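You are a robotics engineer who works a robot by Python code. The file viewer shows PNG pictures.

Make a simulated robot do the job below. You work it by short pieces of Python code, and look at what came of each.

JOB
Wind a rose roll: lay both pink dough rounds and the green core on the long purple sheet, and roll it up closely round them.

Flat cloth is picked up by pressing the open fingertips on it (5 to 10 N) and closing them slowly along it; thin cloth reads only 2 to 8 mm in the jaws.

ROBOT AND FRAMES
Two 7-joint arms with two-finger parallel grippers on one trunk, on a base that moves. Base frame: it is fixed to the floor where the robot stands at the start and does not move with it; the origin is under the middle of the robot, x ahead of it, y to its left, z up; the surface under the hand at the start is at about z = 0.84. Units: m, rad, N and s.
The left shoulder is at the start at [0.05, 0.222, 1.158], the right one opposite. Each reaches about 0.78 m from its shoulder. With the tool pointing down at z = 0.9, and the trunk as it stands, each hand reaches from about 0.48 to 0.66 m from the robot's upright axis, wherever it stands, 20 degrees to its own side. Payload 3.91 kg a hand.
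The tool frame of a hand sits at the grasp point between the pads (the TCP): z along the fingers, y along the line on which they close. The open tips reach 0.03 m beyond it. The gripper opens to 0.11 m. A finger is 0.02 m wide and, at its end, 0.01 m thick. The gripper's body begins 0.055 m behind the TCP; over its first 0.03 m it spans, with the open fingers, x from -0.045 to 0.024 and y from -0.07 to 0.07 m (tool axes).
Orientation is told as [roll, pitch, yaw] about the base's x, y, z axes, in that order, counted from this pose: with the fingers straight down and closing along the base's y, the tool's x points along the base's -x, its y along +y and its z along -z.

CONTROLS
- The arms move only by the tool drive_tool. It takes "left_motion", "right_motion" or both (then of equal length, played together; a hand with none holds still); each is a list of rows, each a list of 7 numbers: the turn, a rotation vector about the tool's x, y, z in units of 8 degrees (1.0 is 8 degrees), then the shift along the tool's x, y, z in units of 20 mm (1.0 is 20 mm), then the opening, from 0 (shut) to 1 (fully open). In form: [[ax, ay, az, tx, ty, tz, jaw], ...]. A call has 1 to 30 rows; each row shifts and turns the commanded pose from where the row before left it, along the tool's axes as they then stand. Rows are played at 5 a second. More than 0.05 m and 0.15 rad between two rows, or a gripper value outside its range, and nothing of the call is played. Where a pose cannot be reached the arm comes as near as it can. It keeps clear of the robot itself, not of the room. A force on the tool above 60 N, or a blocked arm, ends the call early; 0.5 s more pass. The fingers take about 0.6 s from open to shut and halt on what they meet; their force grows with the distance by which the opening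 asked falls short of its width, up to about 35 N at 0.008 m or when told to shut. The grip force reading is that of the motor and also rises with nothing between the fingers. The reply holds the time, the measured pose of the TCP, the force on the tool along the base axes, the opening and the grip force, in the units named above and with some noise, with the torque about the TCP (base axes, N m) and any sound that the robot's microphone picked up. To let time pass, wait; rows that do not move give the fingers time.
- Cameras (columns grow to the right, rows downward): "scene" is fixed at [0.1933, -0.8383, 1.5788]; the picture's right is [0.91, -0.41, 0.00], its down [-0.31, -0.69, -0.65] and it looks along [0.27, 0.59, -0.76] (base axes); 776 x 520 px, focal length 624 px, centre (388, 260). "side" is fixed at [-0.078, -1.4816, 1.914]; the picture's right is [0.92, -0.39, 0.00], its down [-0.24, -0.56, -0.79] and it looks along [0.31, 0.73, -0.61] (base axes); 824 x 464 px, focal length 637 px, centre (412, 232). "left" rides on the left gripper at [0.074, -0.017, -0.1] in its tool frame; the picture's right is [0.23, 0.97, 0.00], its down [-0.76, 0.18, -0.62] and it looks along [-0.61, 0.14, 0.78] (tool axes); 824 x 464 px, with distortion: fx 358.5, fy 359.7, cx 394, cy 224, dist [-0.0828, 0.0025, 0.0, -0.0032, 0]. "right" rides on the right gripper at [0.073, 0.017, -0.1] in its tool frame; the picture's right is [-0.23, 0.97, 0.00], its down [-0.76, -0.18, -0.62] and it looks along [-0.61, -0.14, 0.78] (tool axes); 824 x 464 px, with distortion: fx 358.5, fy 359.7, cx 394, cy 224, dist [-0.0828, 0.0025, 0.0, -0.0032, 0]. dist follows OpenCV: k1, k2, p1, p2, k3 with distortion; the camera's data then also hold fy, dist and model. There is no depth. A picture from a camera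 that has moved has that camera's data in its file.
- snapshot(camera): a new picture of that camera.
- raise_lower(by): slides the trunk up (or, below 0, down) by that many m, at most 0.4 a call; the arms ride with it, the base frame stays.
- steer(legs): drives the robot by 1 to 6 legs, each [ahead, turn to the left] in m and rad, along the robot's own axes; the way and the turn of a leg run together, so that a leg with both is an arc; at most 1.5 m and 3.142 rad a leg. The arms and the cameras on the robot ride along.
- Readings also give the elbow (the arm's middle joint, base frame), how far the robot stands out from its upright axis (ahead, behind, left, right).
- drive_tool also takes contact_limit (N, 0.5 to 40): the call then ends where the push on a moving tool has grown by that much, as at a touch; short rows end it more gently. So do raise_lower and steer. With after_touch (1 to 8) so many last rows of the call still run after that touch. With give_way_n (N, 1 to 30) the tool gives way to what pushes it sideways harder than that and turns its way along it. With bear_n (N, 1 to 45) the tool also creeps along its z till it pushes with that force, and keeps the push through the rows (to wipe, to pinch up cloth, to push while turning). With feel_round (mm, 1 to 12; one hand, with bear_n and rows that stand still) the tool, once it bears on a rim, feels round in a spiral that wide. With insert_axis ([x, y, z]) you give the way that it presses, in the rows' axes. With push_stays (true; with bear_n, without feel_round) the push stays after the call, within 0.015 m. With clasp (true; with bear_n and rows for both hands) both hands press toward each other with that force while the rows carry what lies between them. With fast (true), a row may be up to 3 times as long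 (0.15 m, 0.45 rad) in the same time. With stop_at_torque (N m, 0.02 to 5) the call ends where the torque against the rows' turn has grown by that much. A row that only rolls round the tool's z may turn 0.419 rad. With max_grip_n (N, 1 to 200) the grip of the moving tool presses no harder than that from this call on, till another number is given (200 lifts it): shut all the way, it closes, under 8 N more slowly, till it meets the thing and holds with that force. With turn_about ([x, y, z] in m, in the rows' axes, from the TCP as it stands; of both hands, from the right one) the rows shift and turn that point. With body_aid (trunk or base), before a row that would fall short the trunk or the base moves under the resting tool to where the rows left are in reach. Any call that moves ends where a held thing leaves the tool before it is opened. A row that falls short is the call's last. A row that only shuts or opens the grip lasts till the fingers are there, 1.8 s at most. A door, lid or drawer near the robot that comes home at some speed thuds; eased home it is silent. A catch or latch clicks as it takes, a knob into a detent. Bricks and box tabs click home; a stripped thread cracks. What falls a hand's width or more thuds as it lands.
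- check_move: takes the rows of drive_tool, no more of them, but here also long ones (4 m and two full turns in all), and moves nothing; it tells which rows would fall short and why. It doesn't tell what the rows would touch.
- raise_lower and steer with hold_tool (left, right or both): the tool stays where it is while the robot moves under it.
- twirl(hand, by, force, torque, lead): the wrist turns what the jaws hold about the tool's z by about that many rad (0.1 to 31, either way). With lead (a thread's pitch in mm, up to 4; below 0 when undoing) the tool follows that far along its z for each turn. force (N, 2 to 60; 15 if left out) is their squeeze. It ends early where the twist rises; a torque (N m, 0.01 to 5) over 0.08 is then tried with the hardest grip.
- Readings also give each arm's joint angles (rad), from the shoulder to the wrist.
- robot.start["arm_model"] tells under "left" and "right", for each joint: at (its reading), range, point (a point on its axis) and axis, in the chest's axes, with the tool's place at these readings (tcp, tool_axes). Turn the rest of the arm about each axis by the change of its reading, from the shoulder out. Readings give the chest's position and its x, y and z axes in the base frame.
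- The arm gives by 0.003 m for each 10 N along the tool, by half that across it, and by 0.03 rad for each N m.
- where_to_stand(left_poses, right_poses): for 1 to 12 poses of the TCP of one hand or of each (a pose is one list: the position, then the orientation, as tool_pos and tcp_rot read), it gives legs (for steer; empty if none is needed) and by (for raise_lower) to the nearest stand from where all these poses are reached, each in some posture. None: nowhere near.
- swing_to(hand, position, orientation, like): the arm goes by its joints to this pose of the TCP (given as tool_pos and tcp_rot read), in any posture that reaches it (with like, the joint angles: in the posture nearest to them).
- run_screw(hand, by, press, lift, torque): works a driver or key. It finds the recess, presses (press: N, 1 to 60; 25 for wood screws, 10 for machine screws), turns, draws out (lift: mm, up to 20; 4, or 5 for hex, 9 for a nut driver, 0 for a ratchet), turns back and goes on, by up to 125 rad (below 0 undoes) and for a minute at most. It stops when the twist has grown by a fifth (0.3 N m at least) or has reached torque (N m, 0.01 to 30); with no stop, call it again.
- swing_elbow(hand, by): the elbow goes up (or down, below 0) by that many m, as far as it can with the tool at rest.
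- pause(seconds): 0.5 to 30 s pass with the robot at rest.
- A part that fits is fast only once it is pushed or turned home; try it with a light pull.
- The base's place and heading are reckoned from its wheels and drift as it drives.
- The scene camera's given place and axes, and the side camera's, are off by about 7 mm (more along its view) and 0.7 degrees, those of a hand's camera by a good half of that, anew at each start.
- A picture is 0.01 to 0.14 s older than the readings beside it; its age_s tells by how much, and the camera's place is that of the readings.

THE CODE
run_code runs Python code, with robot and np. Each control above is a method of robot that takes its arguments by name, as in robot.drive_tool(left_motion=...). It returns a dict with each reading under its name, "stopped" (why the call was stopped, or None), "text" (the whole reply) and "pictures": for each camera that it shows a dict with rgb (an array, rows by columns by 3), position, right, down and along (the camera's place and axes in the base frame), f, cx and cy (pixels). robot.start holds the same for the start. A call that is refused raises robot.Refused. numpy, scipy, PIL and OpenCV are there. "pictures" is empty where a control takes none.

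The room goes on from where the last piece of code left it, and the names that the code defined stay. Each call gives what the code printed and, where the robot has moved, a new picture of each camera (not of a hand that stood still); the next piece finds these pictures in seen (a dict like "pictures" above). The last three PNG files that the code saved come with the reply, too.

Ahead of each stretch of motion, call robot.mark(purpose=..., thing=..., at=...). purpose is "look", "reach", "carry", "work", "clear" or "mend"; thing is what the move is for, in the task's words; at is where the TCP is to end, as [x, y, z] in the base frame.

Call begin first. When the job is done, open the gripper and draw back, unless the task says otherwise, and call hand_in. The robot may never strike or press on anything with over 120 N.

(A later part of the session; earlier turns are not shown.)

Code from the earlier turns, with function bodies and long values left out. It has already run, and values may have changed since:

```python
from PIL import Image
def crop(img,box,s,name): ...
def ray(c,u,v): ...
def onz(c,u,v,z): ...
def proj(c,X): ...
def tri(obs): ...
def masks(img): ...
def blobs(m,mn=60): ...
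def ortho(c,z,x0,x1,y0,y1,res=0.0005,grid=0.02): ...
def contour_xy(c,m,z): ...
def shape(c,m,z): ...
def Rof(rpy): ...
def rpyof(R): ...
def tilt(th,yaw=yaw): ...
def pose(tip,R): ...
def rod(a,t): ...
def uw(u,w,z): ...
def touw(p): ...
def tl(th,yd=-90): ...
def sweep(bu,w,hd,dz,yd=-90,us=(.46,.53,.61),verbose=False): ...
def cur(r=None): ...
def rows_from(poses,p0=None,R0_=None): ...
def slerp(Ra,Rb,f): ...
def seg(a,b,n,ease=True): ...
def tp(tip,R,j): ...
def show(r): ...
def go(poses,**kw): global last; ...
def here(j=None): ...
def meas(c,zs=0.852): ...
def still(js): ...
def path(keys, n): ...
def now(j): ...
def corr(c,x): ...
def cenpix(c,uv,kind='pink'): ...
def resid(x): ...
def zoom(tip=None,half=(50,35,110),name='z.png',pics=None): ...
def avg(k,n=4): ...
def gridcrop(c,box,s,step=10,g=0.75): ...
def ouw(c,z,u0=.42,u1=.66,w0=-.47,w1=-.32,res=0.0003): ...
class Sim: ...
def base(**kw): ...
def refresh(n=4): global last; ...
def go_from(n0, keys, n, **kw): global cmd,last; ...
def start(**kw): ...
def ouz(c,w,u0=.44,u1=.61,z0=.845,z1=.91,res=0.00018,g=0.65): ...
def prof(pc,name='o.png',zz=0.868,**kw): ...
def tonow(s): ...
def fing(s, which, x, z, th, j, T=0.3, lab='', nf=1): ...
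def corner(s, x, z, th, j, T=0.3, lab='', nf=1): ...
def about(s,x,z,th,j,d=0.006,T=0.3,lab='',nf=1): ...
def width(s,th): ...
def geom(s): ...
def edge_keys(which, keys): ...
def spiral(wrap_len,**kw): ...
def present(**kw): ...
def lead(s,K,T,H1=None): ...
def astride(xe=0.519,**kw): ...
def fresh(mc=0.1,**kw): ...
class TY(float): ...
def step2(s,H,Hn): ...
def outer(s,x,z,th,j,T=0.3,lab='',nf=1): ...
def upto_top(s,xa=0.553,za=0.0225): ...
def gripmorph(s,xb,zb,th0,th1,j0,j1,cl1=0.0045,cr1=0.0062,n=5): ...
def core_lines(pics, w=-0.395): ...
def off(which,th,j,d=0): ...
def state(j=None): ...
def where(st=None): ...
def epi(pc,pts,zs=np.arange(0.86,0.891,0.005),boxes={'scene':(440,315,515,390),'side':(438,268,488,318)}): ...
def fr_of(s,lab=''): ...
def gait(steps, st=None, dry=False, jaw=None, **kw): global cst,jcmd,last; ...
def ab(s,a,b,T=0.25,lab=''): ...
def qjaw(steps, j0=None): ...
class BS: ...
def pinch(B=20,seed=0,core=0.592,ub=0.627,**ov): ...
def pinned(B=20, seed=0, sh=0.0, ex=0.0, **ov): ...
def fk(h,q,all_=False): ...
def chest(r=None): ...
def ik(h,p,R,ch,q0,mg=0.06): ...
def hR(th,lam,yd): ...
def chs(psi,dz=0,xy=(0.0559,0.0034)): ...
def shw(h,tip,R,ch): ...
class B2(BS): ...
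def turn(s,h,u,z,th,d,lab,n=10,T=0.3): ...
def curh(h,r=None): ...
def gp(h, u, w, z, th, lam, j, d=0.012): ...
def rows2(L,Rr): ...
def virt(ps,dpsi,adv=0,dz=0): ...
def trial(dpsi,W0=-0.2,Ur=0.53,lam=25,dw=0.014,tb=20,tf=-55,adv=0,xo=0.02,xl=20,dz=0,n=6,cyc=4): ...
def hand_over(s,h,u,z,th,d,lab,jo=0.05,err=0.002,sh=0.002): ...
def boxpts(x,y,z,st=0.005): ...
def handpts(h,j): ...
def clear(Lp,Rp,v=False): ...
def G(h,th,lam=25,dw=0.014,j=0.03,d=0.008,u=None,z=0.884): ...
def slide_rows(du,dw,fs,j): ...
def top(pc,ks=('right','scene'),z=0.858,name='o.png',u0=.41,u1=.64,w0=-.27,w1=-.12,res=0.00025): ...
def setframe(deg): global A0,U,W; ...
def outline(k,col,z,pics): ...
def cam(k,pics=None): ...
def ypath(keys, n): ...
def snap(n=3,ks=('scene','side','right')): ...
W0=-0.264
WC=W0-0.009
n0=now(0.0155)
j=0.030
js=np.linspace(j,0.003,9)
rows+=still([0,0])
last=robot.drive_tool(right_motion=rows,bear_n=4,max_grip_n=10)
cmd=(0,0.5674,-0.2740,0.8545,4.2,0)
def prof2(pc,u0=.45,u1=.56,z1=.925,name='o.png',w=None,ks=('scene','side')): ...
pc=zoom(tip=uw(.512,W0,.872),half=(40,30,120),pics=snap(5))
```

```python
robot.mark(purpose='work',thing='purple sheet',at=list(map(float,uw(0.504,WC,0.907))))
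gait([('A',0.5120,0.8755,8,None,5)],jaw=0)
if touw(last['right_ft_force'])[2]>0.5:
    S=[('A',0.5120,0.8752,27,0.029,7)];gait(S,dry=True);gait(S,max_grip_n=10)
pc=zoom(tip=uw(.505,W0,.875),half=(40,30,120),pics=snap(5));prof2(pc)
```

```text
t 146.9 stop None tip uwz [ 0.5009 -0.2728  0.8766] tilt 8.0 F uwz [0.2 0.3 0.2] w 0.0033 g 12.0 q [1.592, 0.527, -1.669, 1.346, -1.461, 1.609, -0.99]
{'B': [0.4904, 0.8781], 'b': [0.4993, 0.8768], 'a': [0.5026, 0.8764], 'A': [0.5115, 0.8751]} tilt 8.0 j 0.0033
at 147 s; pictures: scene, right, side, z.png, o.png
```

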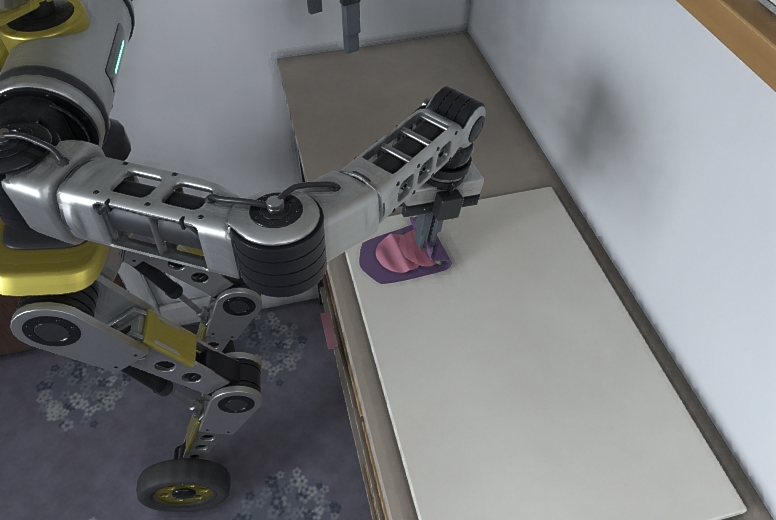

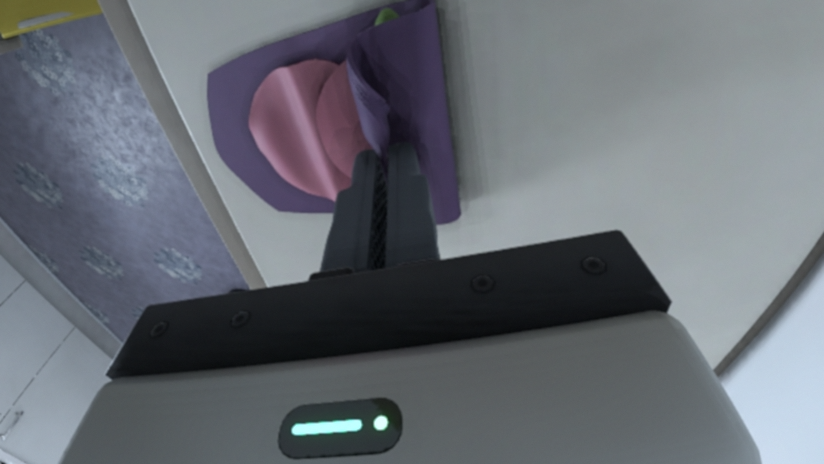

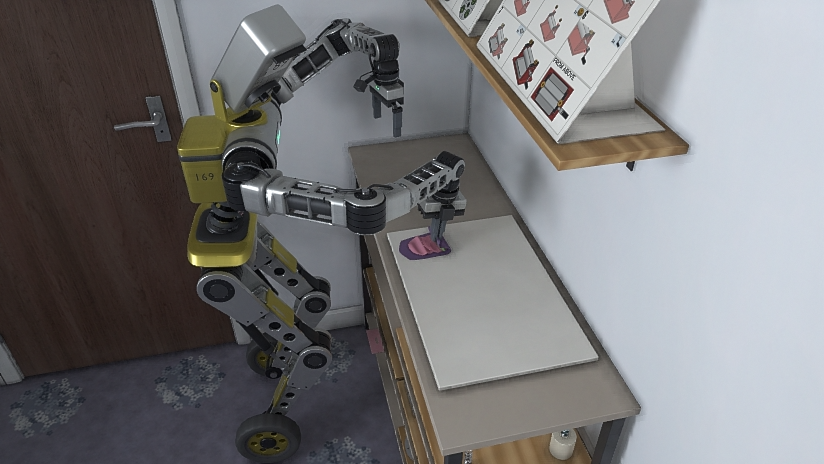

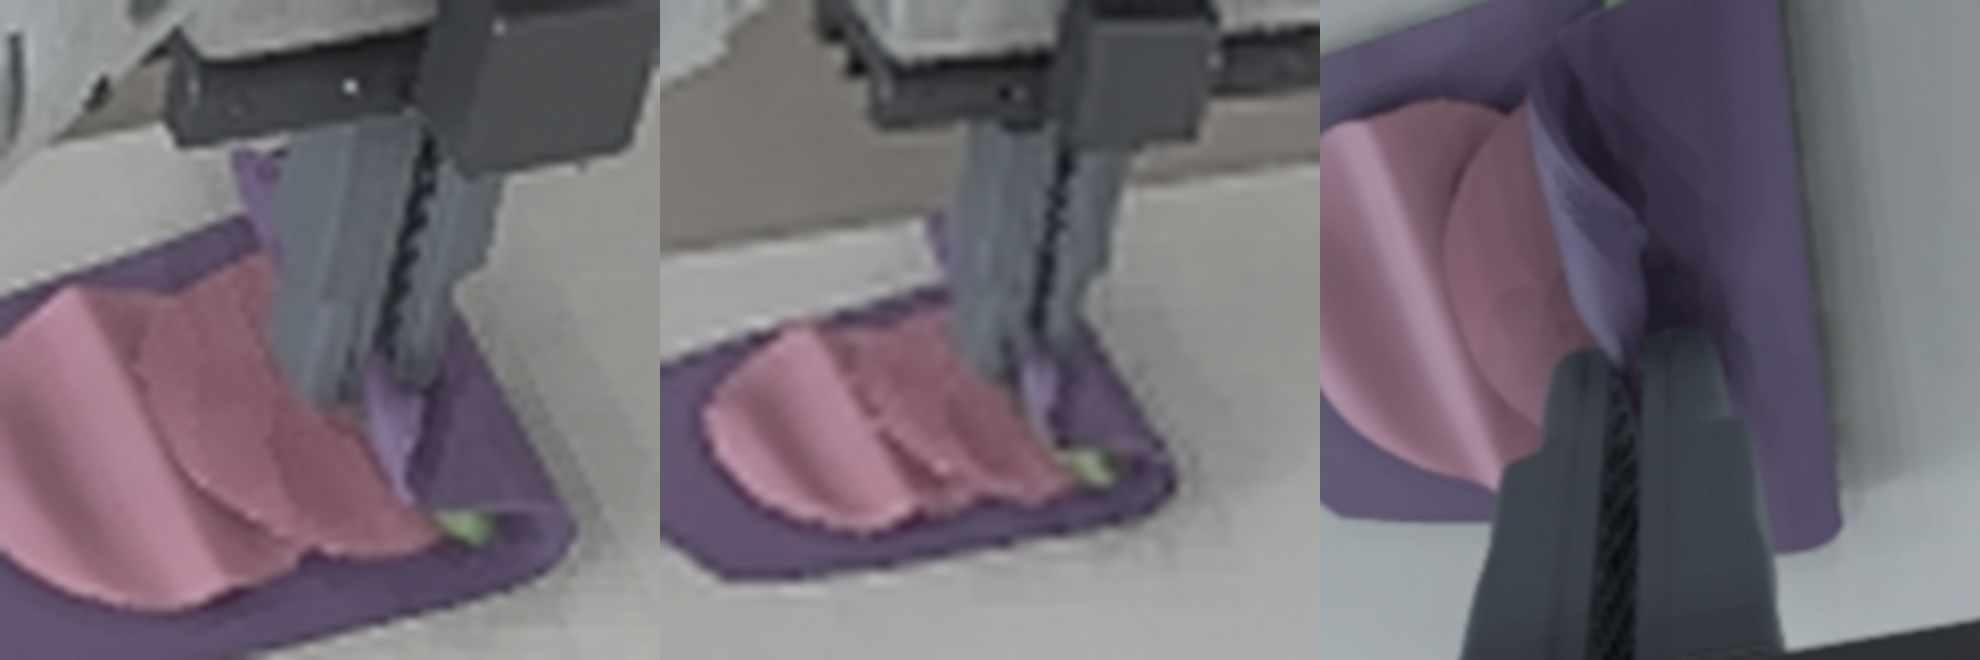

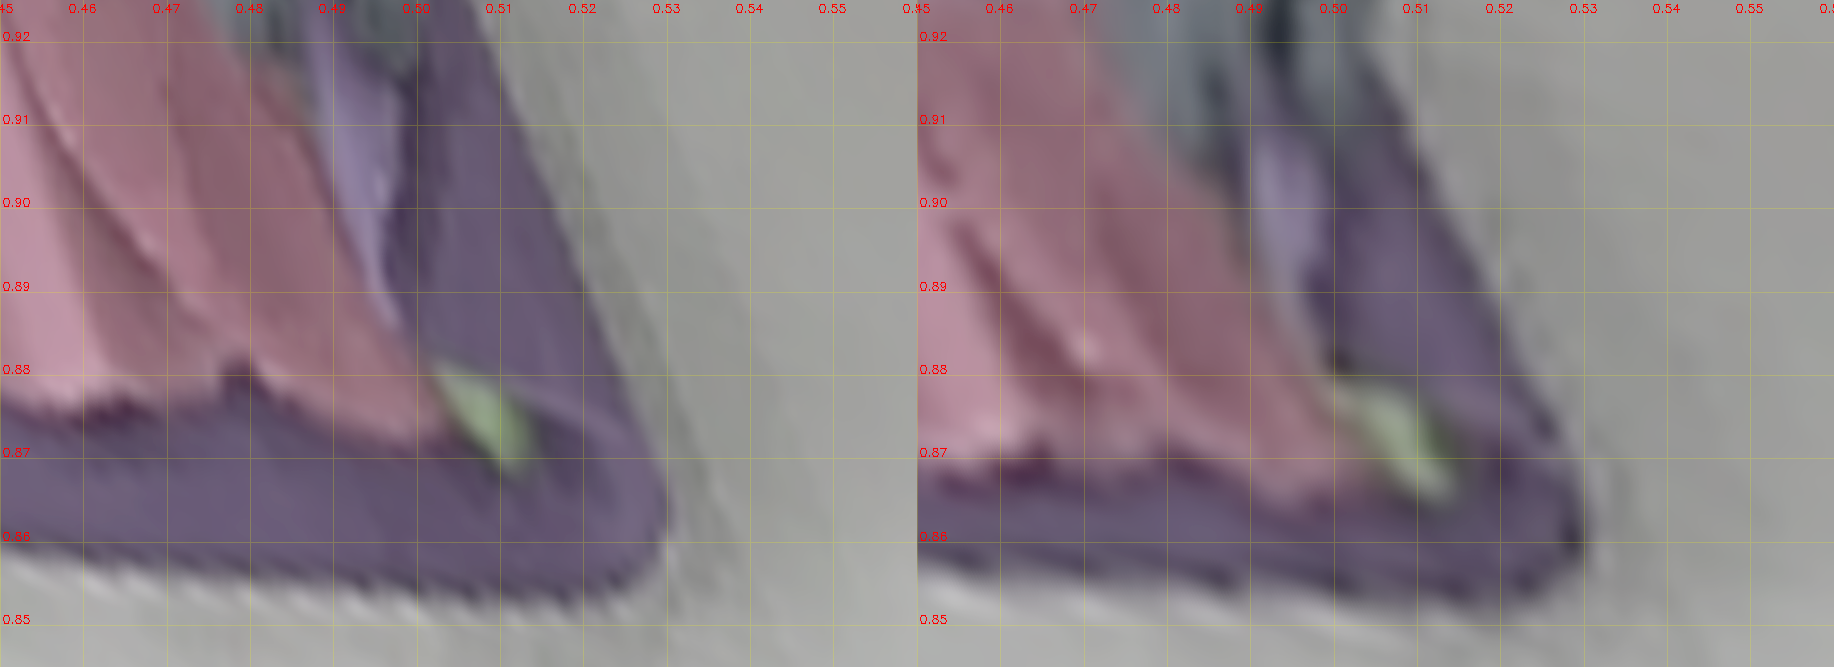

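```python
gait([('A',0.5122,0.8716,11,None,3),('A',None,None,None,None,3)],jaw=0)
print([l for l in last['text'].splitlines() if 'mean' in l or 'right_ft' in l])
pc=zoom(tip=uw(.505,W0,.875),half=(40,30,120),pics=snap(5));prof2(pc)
```

```text
t 148.1 stop None tip uwz [ 0.5026 -0.2727  0.875 ] tilt 10.8 F uwz [0.1 0.5 0.5] w 0.0033 g 11.5 q [1.587, 0.49, -1.672, 1.278, -1.438, 1.648, -1.021]
{'B': [0.4921, 0.877], 'b': [0.501, 0.8753], 'a': [0.5042, 0.8747], 'A': [0.5131, 0.873]} tilt 10.8 j 0.0033
['left_mean force: [0.27, 0.01, 0.06]', 'right_ft_force: [0.1, 0.5, 0.5]', 'right_mean force: [0.22, -0.03, 0.15]']
at 148 s; pictures: scene, side, z.png, o.png
```

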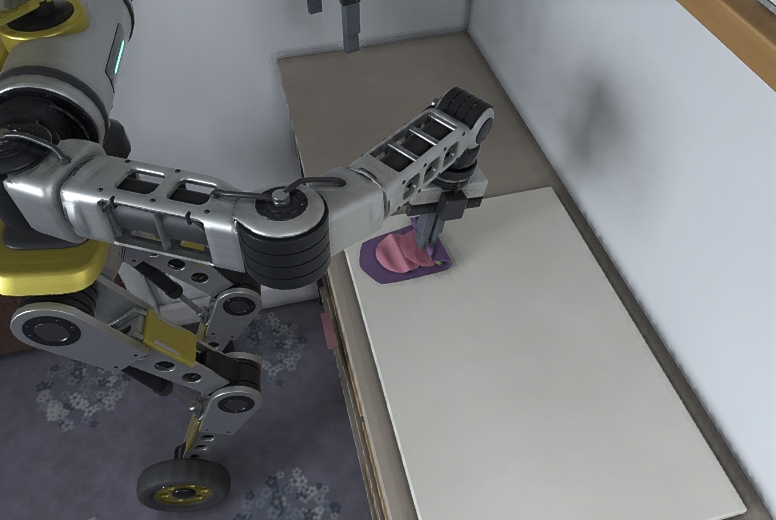

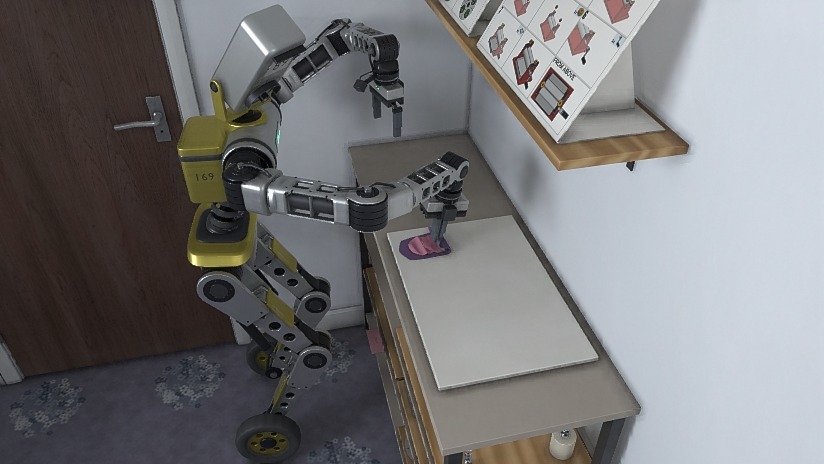

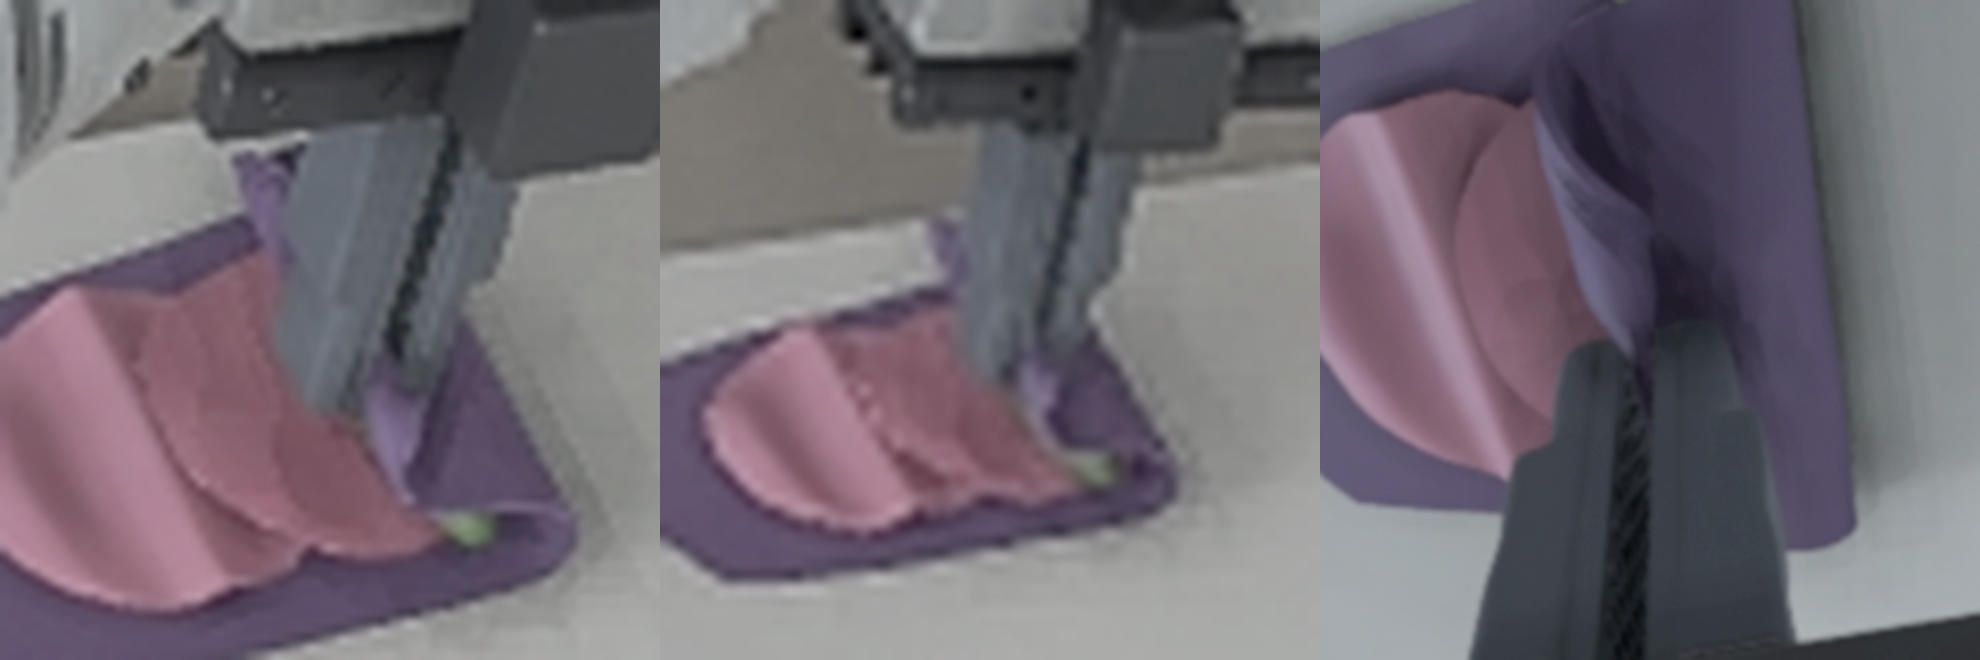

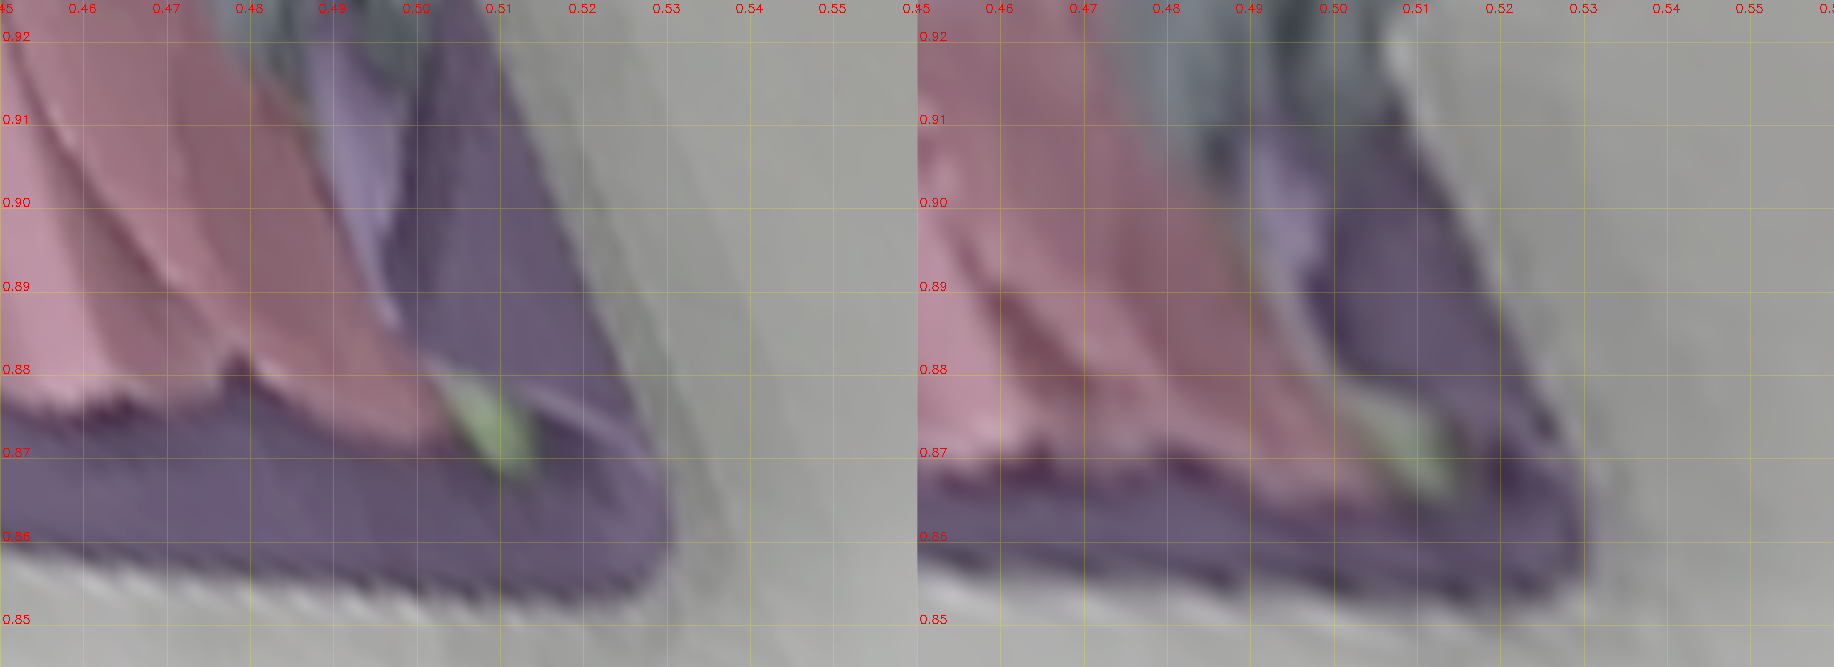

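```python
gait([('A',0.5122,0.8655,12,None,5)],jaw=0,contact_limit=1.5)
pc=zoom(tip=uw(.505,W0,.875),half=(40,30,120),pics=snap(5));prof2(pc)
```

```text
t 149.4 stop stopped in row 4 (right hand): the force on the tool changed by as much as was asked; the commanded pose now lies on the row's line, as far along as the tool got tip uwz [ 0.5031 -0.2744  0.8734] tilt 11.1 F uwz [0.7 1.  1.3] w 0.0033 g 11.0 q [1.581, 0.487, -1.672, 1.264, -1.436, 1.651, -1.03]
{'B': [0.4926, 0.8754], 'b': [0.5015, 0.8737], 'a': [0.5047, 0.873], 'A': [0.5135, 0.8713]} tilt 11.1 j 0.0033
at 149 s; pictures: scene, side, z.png, o.png
```

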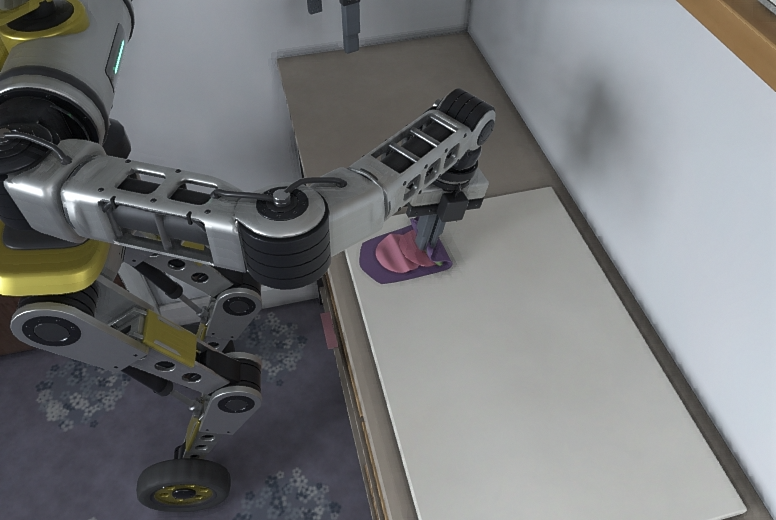

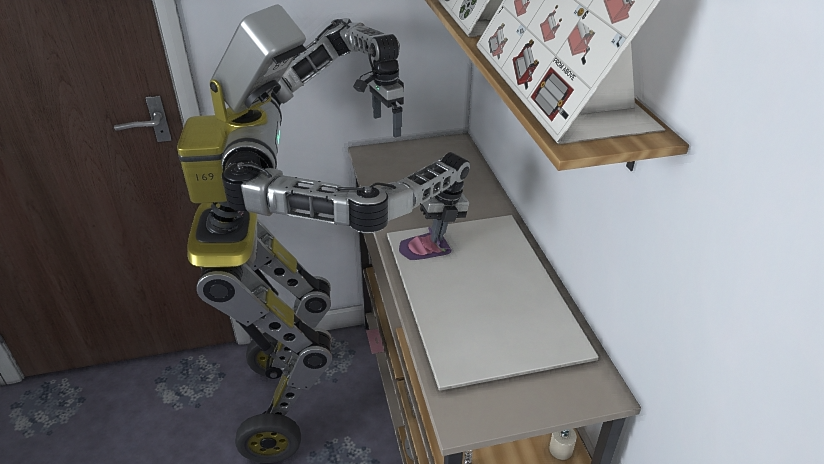

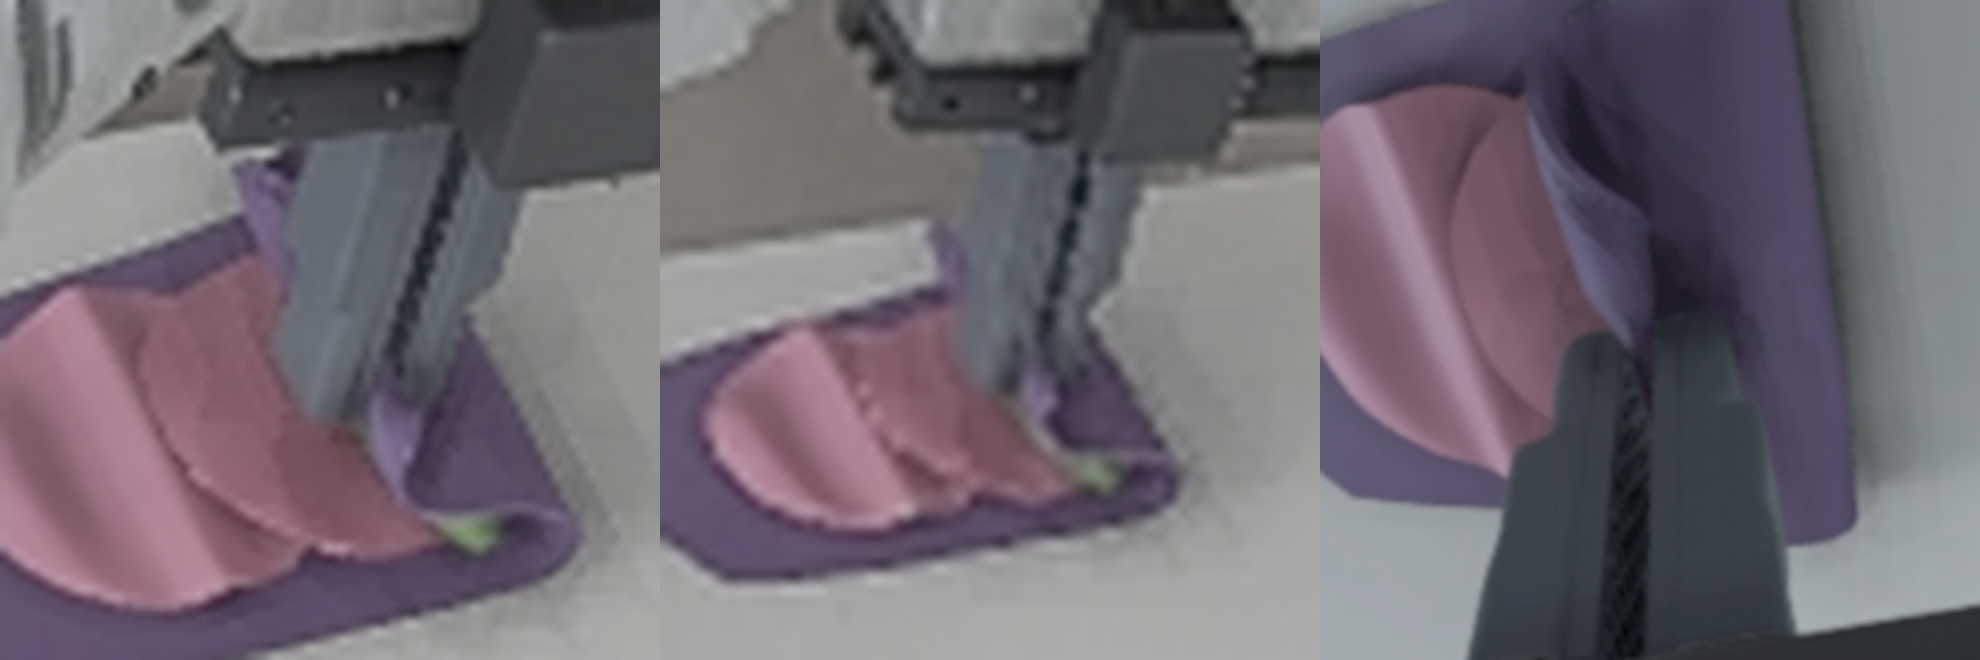

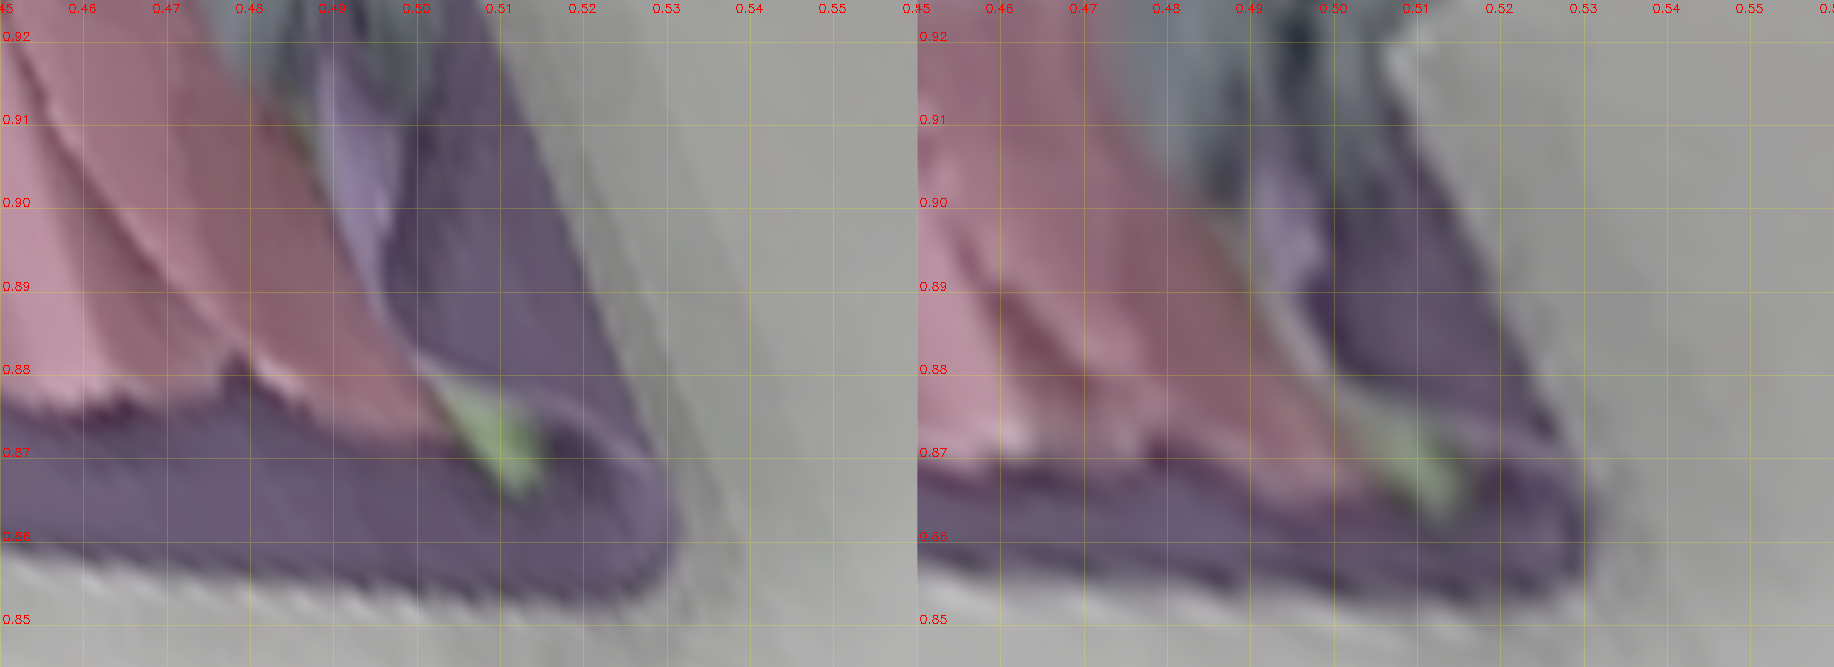

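```python
S=[('A',0.5130,0.8693,14,0.0066,1),('A',None,None,28,0.029,7)];gait(S,dry=True);gait(S)
pc=zoom(tip=uw(.500,W0,.875),half=(40,30,120),pics=snap(5));prof2(pc)
```

```text
every row is in reach
t 151.3 stop None tip uwz [ 0.4923 -0.2718  0.8795] tilt 28.0 F uwz [0.7 0.1 3. ] w 0.0293 g 0.1 q [1.552, 0.286, -1.696, 0.88, -1.326, 1.918, -1.19]
{'B': [0.4714, 0.8906], 'b': [0.4793, 0.8864], 'a': [0.5052, 0.8726], 'A': [0.5132, 0.8684]} tilt 28.0 j 0.0293
at 151 s; pictures: scene, right, side, z.png, o.png
```

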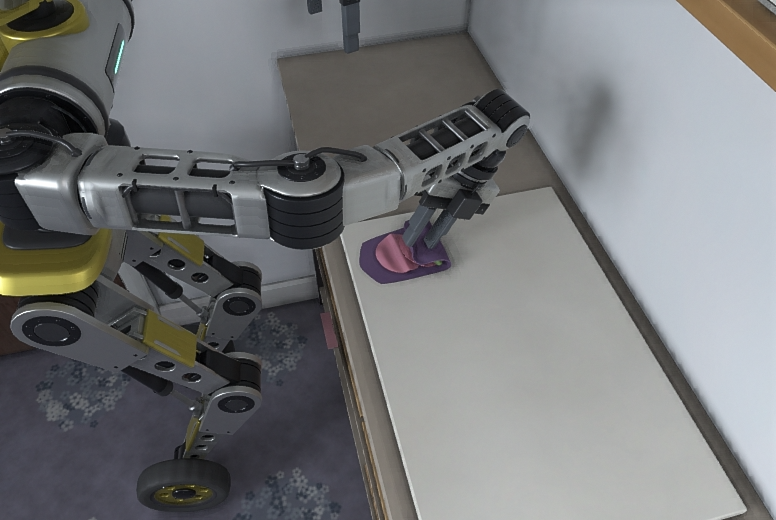

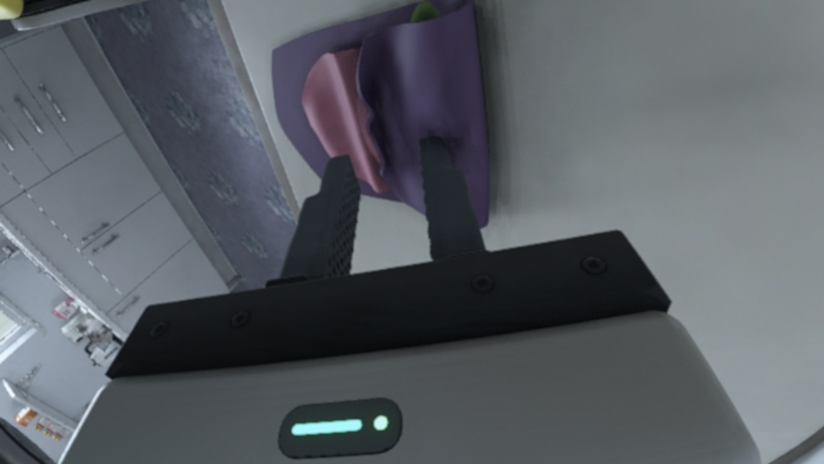

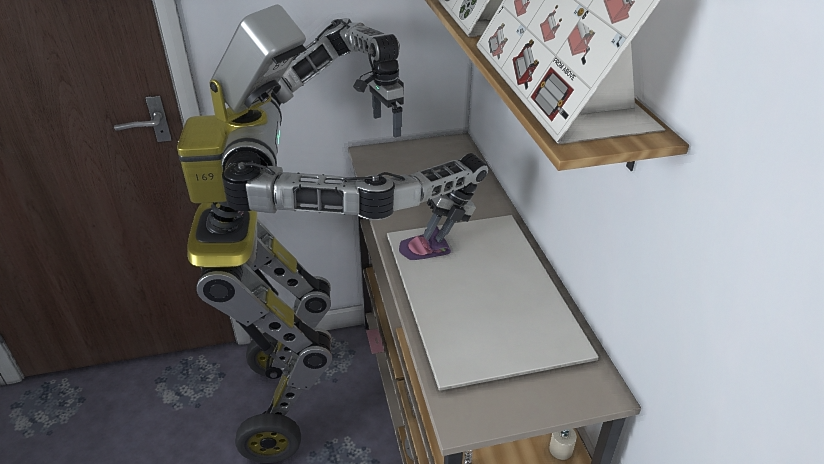

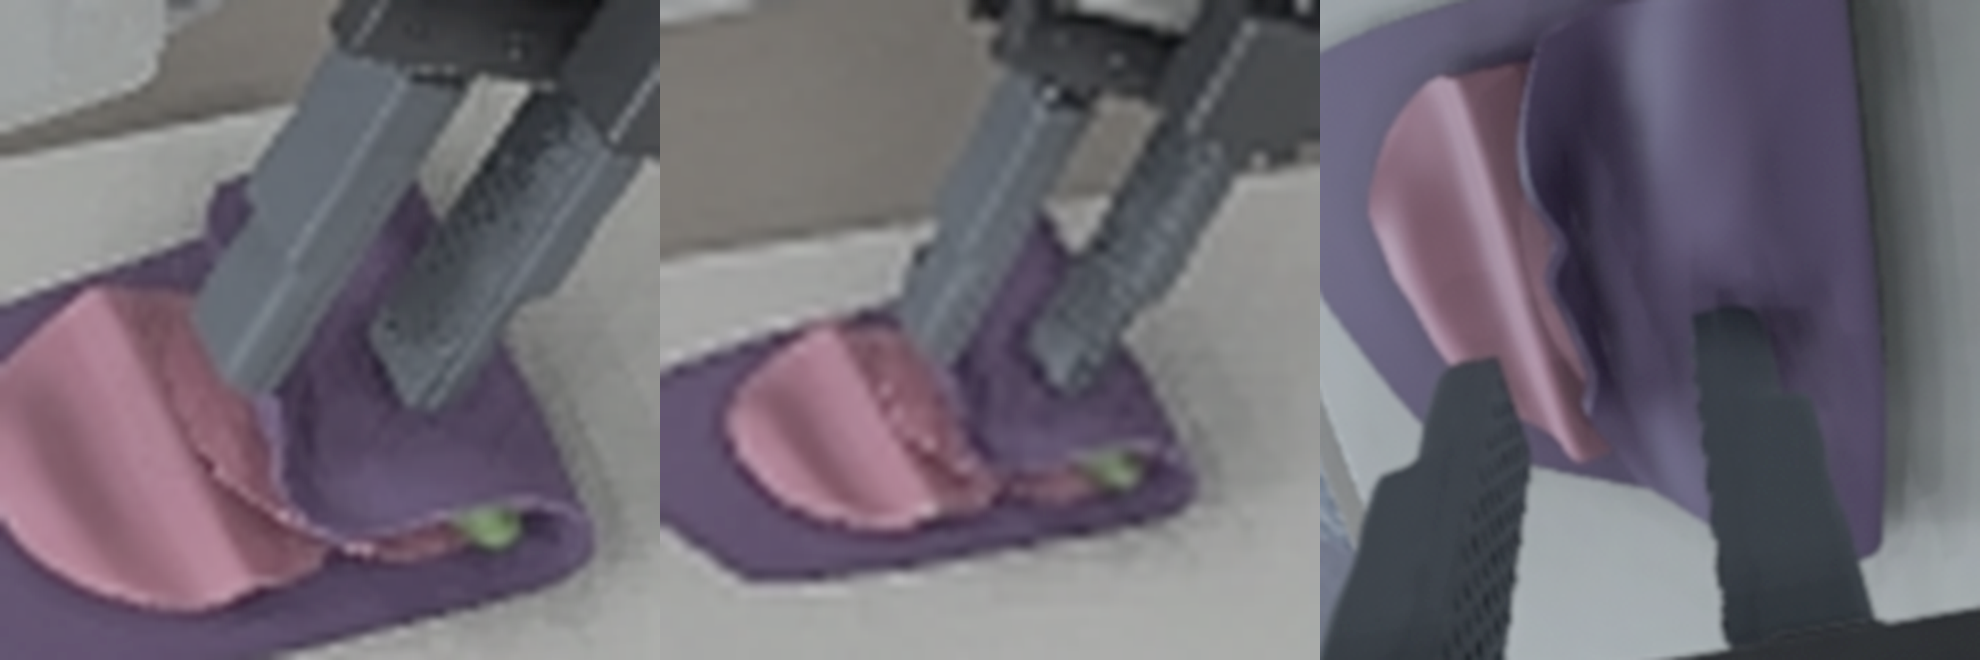

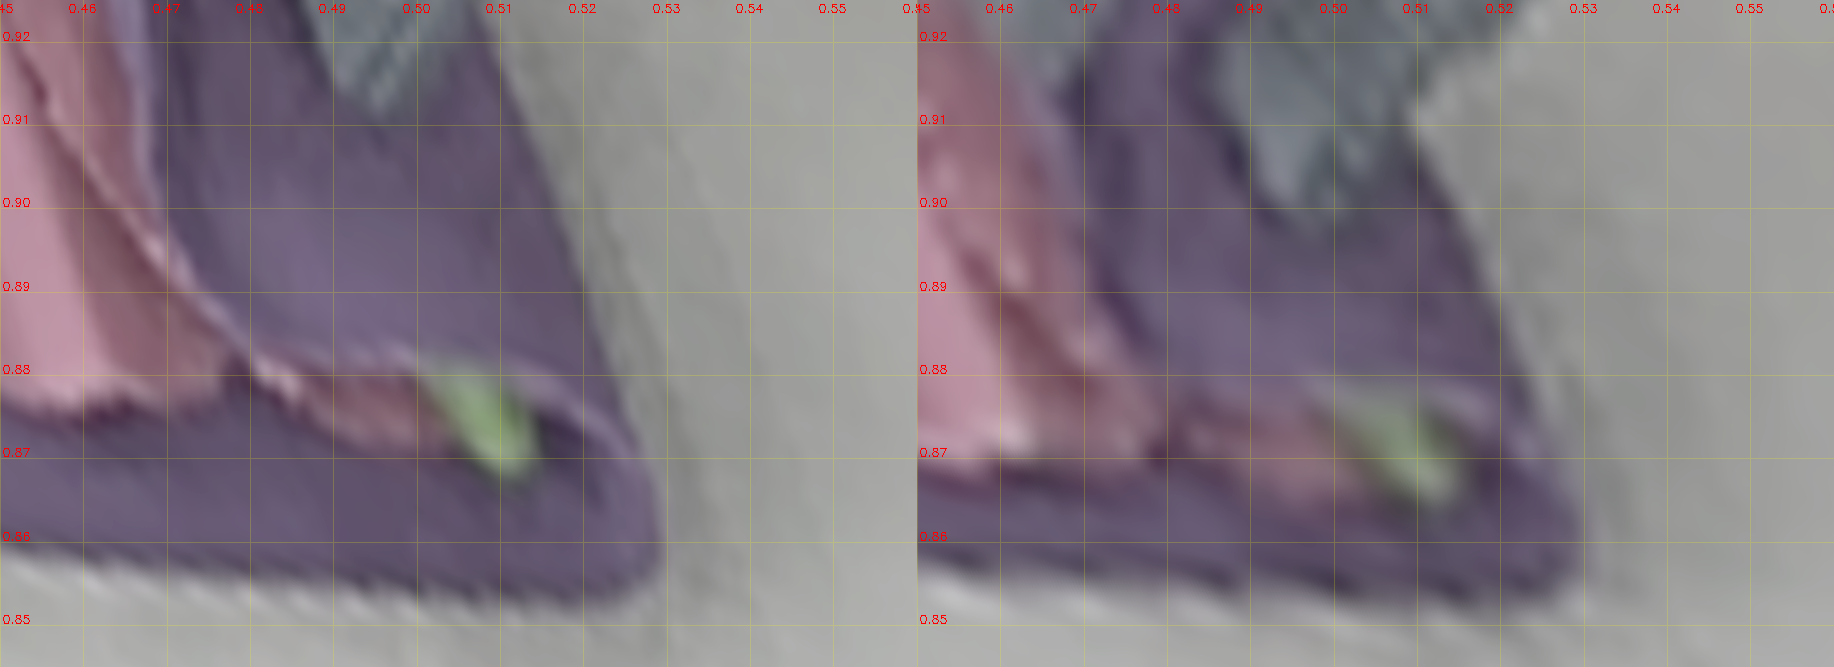

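```python
robot.mark(purpose='work',thing='purple sheet',at=list(map(float,uw(0.480,WC,0.891))))
S=[('A',0.5130,0.8692,26,0.004,7),('A',None,0.8695,0,None,5),('a',0.5035,0.8692,-20,None,4),('B',0.4908,0.8618,-34,None,4),('B',None,None,None,None,2)]
gait(S);print([l for l in last['text'].splitlines() if 'right_mean' in l])
pc=zoom(tip=uw(.500,W0,.875),half=(40,30,120),pics=snap(5));prof2(pc)
```

```text
t 156.1 stop None tip uwz [ 0.4986 -0.2745  0.868 ] tilt -33.5 F uwz [0.3 1.4 2.8] w 0.0037 g 0.0 q [1.527, 0.92, -1.751, 2.061, -2.222, 1.08, -0.473]
{'B': [0.4895, 0.862], 'b': [0.4971, 0.867], 'a': [0.5001, 0.869], 'A': [0.5077, 0.874]} tilt -33.5 j 0.0037
[]
at 156 s; pictures: scene, right, side, z.png, o.png
```

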